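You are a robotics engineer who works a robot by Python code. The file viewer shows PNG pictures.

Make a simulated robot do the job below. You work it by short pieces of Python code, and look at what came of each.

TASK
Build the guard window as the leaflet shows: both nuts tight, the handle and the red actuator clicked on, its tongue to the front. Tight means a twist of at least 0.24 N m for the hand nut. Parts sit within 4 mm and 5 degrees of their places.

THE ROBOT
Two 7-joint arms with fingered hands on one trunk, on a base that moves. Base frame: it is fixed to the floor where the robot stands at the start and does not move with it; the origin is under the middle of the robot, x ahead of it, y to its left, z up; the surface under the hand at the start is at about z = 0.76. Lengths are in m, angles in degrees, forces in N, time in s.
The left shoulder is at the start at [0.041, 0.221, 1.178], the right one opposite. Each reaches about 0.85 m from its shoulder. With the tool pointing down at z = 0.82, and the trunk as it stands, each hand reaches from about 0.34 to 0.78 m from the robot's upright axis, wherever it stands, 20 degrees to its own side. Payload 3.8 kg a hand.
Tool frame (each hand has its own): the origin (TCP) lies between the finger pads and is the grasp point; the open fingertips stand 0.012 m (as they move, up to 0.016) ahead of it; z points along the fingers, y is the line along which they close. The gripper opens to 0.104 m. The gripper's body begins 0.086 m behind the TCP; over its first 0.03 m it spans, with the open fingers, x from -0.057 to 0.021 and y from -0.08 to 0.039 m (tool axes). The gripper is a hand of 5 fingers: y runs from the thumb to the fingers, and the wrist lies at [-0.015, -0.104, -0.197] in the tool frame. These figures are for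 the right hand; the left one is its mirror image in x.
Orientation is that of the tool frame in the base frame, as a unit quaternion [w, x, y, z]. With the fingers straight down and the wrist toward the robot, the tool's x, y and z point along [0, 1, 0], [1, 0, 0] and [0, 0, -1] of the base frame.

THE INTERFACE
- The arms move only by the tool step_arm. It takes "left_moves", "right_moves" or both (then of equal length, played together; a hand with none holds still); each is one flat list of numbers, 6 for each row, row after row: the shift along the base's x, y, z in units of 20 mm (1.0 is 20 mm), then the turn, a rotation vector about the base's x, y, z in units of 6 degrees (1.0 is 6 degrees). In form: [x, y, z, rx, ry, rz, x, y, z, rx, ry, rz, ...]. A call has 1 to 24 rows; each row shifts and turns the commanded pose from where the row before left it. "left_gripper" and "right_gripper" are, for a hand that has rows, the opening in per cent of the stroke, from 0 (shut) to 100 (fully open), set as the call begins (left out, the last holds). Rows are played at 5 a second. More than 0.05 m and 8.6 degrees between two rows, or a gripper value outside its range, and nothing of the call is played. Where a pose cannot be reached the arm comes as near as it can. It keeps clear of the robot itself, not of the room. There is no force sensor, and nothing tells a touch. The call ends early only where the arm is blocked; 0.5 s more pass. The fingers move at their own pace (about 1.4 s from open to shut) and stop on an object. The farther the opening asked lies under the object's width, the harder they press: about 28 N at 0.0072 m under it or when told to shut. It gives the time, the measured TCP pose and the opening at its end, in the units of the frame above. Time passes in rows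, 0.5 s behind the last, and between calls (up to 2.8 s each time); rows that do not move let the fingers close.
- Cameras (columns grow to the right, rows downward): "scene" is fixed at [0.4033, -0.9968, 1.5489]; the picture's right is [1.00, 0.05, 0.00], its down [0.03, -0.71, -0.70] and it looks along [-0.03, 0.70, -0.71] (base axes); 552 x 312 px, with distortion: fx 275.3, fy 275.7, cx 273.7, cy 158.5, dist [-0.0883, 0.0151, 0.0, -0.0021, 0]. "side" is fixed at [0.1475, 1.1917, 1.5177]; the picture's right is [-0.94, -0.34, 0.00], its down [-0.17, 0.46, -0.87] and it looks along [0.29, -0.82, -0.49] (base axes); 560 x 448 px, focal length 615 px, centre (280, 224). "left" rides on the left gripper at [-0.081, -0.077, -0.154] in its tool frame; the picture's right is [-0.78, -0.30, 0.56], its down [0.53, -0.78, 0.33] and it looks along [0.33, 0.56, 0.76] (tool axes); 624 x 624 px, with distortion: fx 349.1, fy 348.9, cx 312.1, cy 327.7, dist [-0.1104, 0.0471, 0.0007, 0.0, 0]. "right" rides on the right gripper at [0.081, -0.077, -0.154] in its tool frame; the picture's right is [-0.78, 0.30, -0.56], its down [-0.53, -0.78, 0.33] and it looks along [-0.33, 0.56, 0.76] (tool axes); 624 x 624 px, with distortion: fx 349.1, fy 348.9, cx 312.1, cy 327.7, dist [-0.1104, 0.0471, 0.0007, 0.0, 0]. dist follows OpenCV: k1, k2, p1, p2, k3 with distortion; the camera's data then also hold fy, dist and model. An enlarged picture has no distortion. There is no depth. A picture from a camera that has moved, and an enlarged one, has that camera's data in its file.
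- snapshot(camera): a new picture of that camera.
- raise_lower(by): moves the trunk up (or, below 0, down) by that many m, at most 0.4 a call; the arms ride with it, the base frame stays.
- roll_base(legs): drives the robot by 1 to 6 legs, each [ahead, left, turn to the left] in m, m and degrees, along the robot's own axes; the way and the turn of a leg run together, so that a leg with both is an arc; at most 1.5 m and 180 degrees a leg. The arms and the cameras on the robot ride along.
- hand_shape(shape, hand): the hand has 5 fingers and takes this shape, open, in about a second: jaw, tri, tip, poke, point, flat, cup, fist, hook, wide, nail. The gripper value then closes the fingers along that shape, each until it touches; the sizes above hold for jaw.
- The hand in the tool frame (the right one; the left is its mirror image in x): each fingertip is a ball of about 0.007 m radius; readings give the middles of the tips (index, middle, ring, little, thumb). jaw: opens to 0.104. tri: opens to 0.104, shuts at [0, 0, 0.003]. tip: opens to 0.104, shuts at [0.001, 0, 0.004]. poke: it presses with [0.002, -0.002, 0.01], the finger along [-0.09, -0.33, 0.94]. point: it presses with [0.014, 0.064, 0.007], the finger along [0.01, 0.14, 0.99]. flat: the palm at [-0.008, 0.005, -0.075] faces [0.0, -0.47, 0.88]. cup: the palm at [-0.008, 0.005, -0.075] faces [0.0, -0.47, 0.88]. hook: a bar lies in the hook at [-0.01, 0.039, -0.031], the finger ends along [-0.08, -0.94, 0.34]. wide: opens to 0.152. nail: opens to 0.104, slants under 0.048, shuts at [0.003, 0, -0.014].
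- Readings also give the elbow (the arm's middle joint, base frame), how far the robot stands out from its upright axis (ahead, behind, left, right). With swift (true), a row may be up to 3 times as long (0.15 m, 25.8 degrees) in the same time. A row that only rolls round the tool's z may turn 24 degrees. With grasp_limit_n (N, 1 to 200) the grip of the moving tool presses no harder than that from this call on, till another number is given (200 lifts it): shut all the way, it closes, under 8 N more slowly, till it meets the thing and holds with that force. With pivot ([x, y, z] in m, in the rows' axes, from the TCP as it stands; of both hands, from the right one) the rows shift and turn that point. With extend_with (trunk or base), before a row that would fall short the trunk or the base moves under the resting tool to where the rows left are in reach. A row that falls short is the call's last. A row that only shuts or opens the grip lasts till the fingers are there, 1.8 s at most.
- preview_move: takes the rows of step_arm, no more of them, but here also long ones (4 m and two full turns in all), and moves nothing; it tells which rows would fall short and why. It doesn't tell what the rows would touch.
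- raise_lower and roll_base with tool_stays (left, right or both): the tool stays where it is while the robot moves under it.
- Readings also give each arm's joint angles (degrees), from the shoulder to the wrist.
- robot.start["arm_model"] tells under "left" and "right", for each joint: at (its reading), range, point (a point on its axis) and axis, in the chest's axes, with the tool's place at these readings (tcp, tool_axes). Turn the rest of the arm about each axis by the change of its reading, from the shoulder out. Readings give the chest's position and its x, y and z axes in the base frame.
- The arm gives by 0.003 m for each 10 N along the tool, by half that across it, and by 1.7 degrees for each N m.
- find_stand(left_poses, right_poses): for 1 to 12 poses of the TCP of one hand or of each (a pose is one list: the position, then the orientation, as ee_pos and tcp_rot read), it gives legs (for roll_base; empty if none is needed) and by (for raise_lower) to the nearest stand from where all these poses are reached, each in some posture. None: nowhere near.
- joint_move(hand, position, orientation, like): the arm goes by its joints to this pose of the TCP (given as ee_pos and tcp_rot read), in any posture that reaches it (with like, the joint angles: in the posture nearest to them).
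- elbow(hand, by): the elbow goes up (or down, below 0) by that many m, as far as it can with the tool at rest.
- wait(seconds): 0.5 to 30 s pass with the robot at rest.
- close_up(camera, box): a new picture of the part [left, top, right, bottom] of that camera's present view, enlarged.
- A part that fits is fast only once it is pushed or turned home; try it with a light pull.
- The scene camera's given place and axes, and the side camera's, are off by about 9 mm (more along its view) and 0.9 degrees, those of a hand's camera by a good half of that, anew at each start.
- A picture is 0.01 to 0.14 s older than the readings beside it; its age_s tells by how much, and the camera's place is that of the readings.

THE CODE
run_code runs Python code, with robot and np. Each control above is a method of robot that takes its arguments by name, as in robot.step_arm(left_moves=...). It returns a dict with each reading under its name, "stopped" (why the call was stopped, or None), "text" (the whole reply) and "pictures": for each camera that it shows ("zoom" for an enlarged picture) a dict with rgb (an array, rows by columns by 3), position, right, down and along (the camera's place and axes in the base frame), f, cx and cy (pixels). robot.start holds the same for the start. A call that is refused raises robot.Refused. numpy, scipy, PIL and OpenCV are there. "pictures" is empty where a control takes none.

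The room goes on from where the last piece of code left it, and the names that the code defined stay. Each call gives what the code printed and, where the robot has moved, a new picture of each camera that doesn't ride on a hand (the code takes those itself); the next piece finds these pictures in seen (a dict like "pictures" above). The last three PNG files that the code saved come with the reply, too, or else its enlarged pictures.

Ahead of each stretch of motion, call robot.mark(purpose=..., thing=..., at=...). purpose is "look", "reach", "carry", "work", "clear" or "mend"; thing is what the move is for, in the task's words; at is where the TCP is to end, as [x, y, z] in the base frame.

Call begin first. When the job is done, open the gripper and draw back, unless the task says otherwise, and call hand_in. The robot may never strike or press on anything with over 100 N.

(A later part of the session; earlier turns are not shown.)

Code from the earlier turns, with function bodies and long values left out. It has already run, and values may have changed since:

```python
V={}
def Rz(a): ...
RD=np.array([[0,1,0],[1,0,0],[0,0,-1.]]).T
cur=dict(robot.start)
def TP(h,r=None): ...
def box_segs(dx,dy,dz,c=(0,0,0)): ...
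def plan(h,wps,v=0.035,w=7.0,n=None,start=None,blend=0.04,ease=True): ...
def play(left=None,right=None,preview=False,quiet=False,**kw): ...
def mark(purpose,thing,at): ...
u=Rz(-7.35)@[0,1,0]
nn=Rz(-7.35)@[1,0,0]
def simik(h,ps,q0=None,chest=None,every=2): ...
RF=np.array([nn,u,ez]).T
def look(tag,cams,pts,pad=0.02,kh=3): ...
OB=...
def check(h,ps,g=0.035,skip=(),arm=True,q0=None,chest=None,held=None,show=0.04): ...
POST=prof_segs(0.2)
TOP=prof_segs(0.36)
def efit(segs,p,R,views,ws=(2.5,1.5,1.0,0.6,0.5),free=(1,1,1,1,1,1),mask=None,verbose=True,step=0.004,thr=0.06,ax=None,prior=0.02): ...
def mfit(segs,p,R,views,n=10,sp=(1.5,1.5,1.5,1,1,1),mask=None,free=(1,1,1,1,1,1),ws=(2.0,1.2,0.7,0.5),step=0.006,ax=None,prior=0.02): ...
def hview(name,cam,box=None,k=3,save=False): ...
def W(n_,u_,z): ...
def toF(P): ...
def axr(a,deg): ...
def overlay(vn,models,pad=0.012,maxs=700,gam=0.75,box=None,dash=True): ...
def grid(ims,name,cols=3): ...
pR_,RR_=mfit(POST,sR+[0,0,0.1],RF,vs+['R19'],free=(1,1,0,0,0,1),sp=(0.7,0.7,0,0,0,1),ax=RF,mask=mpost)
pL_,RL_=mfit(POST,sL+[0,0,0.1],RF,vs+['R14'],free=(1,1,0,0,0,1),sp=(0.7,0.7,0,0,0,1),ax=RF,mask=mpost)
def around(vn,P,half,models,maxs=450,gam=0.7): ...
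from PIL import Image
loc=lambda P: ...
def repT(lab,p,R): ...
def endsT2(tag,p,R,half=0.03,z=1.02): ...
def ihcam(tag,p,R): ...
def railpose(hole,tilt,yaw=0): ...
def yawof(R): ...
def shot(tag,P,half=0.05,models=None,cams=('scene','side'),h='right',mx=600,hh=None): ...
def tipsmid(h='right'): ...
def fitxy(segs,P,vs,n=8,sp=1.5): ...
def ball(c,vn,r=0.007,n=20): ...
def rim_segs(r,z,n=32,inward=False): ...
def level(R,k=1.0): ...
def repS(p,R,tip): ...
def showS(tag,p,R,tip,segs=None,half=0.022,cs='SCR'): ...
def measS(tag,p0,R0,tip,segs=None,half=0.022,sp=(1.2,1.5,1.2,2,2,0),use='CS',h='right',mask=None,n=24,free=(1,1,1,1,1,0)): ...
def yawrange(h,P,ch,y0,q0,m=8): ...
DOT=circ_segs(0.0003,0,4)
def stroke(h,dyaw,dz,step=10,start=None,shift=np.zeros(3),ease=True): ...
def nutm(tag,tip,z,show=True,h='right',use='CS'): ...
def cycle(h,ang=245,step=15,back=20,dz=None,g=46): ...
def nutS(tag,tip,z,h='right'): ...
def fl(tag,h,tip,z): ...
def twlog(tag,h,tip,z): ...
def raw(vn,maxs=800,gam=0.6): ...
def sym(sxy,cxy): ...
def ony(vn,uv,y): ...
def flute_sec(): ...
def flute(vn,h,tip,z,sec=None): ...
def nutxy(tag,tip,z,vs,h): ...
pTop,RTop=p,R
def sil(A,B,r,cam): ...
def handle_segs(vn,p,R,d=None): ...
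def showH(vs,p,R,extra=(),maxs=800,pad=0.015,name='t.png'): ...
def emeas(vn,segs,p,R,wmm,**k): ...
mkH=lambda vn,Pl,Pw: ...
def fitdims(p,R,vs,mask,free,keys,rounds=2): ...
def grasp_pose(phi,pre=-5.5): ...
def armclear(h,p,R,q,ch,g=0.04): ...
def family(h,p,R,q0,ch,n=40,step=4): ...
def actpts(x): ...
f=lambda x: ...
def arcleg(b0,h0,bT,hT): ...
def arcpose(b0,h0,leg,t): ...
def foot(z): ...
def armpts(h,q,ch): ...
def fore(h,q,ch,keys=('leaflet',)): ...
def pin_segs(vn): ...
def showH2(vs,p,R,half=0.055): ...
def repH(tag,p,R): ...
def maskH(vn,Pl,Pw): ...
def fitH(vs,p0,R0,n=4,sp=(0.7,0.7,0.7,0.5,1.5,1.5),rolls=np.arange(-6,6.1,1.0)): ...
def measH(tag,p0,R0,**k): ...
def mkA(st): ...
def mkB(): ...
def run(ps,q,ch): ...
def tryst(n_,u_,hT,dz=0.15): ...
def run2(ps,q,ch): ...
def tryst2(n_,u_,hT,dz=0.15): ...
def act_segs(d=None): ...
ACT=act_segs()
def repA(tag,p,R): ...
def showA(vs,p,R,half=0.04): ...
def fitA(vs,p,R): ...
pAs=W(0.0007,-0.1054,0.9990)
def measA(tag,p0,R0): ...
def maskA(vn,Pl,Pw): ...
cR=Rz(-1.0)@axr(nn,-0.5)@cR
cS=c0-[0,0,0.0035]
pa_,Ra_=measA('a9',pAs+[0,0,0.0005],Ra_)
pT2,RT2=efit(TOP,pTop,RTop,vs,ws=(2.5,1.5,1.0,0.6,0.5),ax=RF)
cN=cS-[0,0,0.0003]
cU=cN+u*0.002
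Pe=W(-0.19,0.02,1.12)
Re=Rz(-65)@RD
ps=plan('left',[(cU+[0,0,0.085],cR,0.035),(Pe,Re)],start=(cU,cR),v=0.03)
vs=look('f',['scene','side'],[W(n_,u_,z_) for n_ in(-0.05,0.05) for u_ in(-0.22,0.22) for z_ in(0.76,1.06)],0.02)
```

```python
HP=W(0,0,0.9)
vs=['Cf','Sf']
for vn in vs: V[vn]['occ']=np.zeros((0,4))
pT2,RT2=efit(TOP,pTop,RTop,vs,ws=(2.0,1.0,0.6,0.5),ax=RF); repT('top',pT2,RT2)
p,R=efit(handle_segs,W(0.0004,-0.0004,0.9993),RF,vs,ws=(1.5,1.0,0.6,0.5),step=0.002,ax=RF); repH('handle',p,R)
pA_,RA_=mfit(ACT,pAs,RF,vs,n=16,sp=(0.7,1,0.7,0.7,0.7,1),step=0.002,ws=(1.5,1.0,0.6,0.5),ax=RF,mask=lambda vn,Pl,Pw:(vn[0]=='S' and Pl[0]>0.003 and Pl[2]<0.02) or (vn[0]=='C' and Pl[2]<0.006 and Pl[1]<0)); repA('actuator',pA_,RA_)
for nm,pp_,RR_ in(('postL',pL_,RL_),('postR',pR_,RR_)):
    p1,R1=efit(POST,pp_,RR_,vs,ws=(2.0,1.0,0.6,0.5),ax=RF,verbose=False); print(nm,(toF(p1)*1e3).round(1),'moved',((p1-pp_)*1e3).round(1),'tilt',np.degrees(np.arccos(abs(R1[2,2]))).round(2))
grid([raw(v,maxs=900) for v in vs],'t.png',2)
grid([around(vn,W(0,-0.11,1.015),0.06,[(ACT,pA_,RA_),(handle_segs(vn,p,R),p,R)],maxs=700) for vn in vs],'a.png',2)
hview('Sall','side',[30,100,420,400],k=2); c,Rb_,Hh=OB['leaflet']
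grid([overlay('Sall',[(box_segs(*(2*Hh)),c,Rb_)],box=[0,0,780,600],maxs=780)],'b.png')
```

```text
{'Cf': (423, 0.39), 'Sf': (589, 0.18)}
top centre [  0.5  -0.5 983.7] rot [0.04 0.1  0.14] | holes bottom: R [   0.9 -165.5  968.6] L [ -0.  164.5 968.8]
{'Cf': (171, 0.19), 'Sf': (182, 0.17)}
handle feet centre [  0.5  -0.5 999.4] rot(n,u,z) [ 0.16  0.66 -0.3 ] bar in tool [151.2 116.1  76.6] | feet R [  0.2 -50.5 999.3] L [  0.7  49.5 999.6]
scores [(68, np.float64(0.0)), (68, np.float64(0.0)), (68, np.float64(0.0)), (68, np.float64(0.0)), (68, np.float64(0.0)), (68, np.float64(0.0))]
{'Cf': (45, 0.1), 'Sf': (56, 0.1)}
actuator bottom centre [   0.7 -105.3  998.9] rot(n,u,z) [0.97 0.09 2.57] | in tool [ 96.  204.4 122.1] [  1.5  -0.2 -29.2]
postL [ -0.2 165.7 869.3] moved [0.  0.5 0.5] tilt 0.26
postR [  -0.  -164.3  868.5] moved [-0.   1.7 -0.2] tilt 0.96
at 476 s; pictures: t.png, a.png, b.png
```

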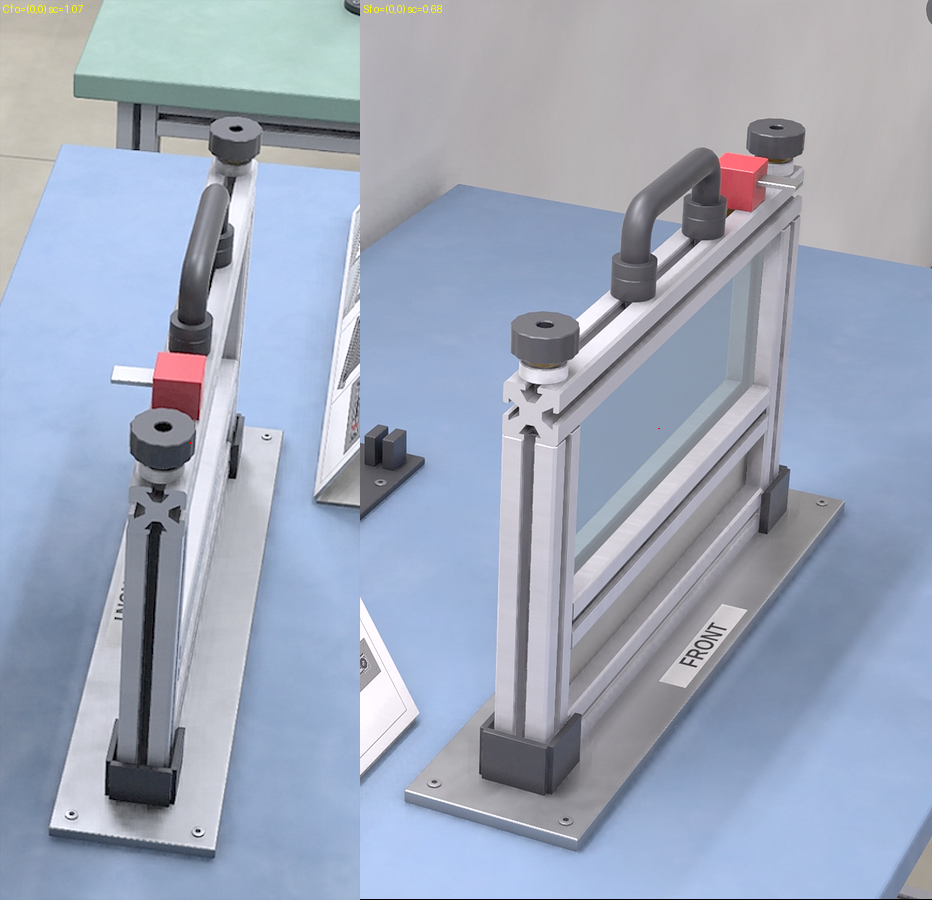

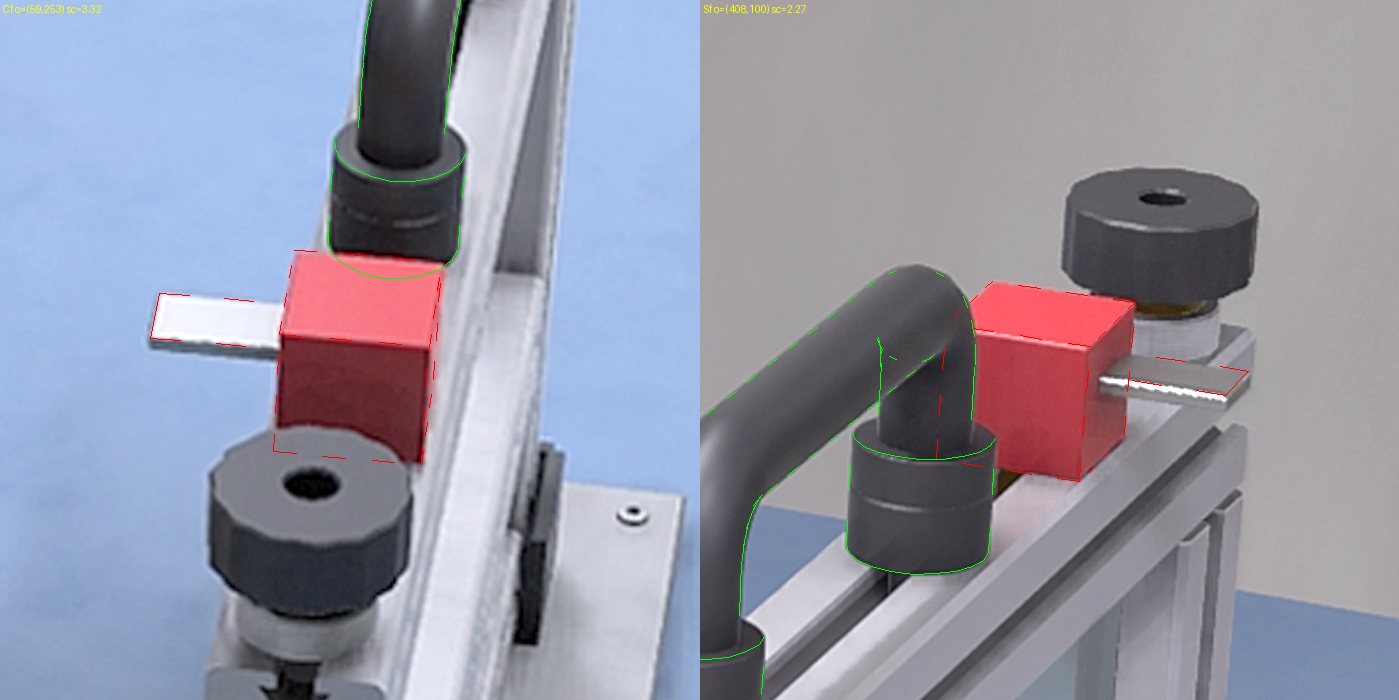

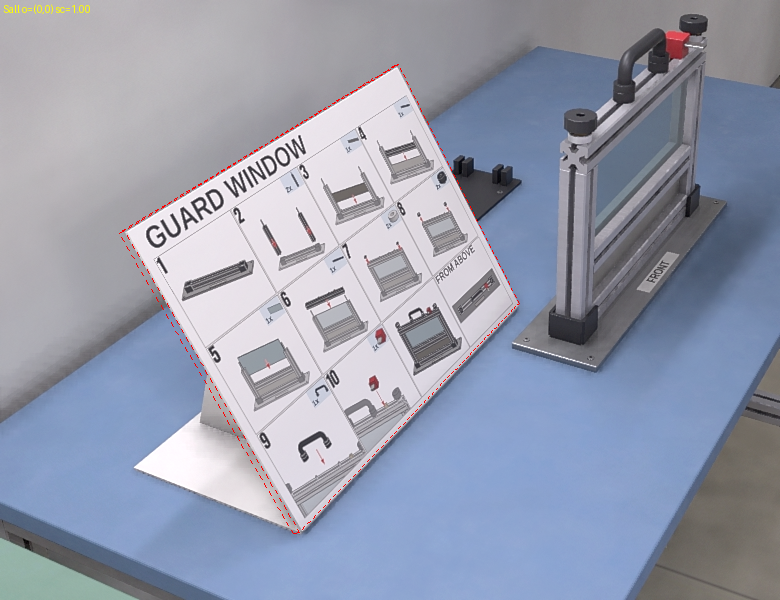

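```python
ims=[]
for tag in('a7','a8','a9','a9b','f'):
    vs=['C'+tag,'S'+tag]
    for vn in vs: V[vn]['occ']=np.zeros((0,4))
    p1,R1=mfit(ACT,pAs+[0,0,0.001],Rz(1.7)@axr(nn,1)@RF,vs,n=30,sp=(1,1,2,0.3,0.3,0.5),step=0.002,ws=(1.5,1.0,0.6,0.5),ax=RF,mask=maskA,prior=0.3); repA(tag,p1,R1)
    ims.append(around(vs[1],W(0.001,-0.105,1.008),0.028,[(DOT,W(0,0,0.5),np.eye(3))],maxs=380,gam=0.6))
grid(ims,'t.png',5)
```

```text
scores [(39, np.float64(0.0)), (39, np.float64(0.5)), (39, np.float64(0.1)), (39, np.float64(0.3)), (39, np.float64(0.3)), (39, np.float64(0.2))]
{'Ca7': (16, 0.25), 'Sa7': (43, 0.09)}
a7 bottom centre [   0.6 -105.   998.8] rot(n,u,z) [1.24 0.51 2.31] | in tool [ 96.  204.2 122.2] [  1.9   0.2 -29.5]
scores [(37, np.float64(0.0)), (37, np.float64(0.0)), (37, np.float64(0.1)), (37, np.float64(0.1)), (37, np.float64(0.0)), (37, np.float64(0.1))]
{'Ca8': (16, 0.31), 'Sa8': (43, 0.1)}
a8 bottom centre [   1.2 -105.1  998.8] rot(n,u,z) [1.14 0.79 2.22] | in tool [ 96.4 204.6 122.2] [  1.9   0.5 -29.6]
scores [(38, np.float64(0.0)), (37, np.float64(0.1)), (37, np.float64(0.1)), (37, np.float64(0.0)), (37, np.float64(0.1)), (37, np.float64(0.0))]
{'Ca9': (15, 0.27), 'Sa9': (43, 0.14)}
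a9 bottom centre [   1.7 -104.9  999. ] rot(n,u,z) [1.36 0.87 2.31] | in tool [ 97.  204.6 122. ] [  2.1   0.5 -29.5]
scores [(38, np.float64(0.0)), (38, np.float64(0.1)), (38, np.float64(0.1)), (38, np.float64(0.1)), (38, np.float64(0.2)), (37, np.float64(0.1))]
{'Ca9b': (16, 0.3), 'Sa9b': (44, 0.08)}
a9b bottom centre [   1.5 -105.1  998.8] rot(n,u,z) [1.48 1.25 1.47] | in tool [ 96.7 204.7 122.2] [  2.4   0.8 -30.3]
scores [(39, np.float64(0.0)), (39, np.float64(0.1)), (39, np.float64(0.3)), (39, np.float64(0.3)), (38, np.float64(0.2)), (38, np.float64(0.2))]
{'Cf': (12, 0.07), 'Sf': (43, 0.11)}
f bottom centre [   0.7 -105.3  999. ] rot(n,u,z) [ 0.66 -0.13  2.71] | in tool [ 96.  204.5 122. ] [  1.2  -0.3 -29.1]
at 476 s; pictures: t.png
```

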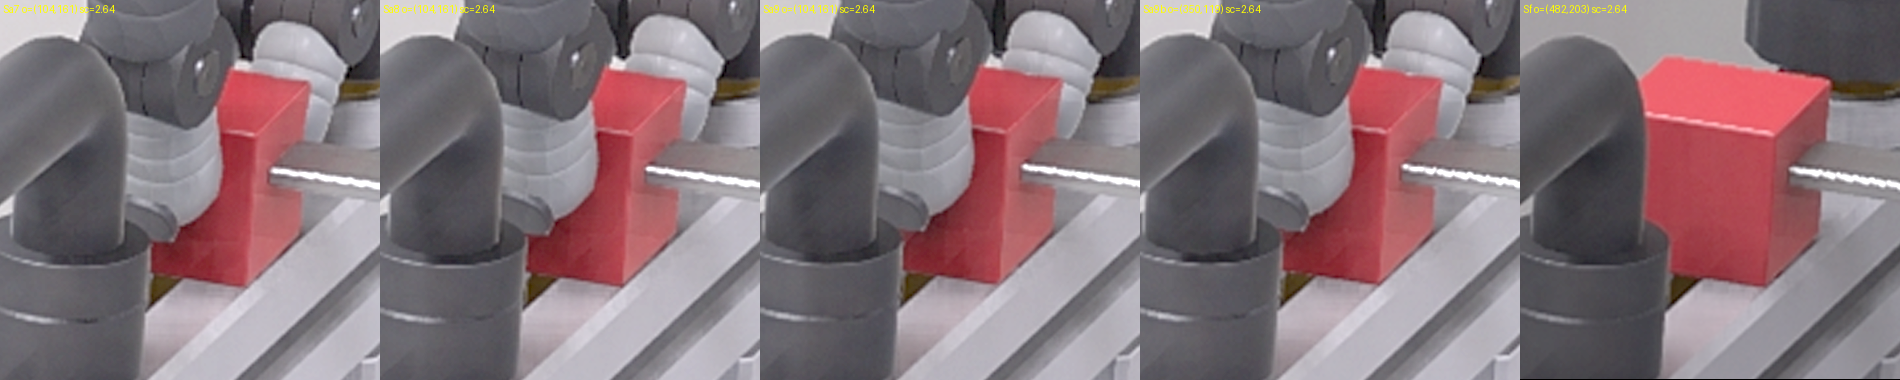

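```python
ims=[]
for u_ in(-0.165,0.165):
    for vn in('Sp1','Sf','Cp1','Cf'): ims.append(around(vn,W(0.0005,u_,1.015),0.024,[(DOT,W(0,0,0.5),np.eye(3))],maxs=400,gam=0.5).resize((400,400),Image.LANCZOS))
grid(ims,'t.png',4); print(cur['left_gripper_width'],cur['right_gripper_width'],toF(TP('left')[0]),toF(TP('right')[0]))
```

```text
0.0731 0.0522 [-0.189   0.0191  1.1192] [-0.1503 -0.3969  0.9269]
at 476 s; pictures: t.png
```

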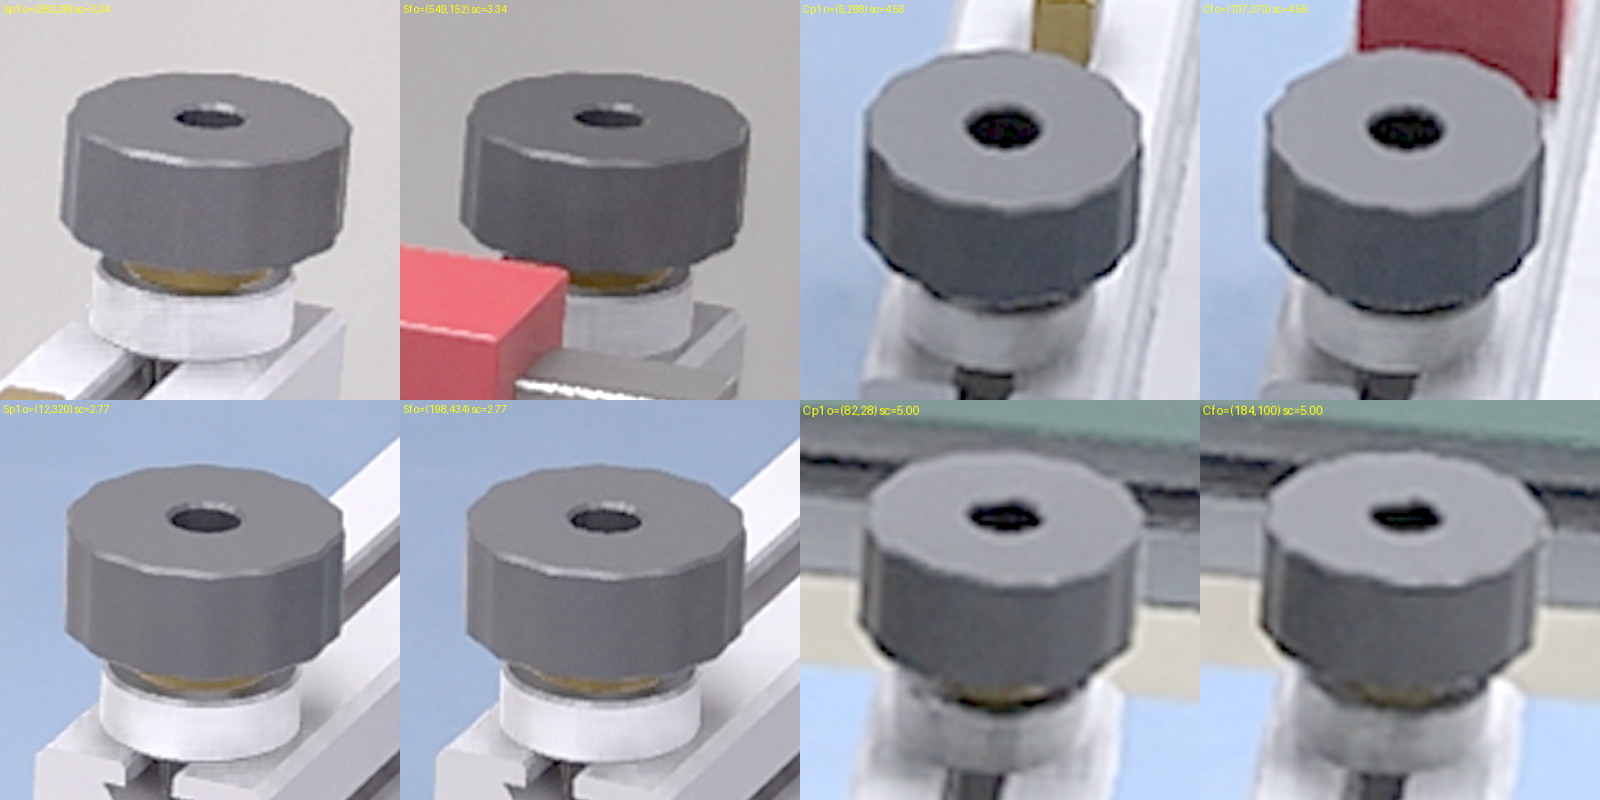

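Request:
hand_in()

```text
Handed in.
```

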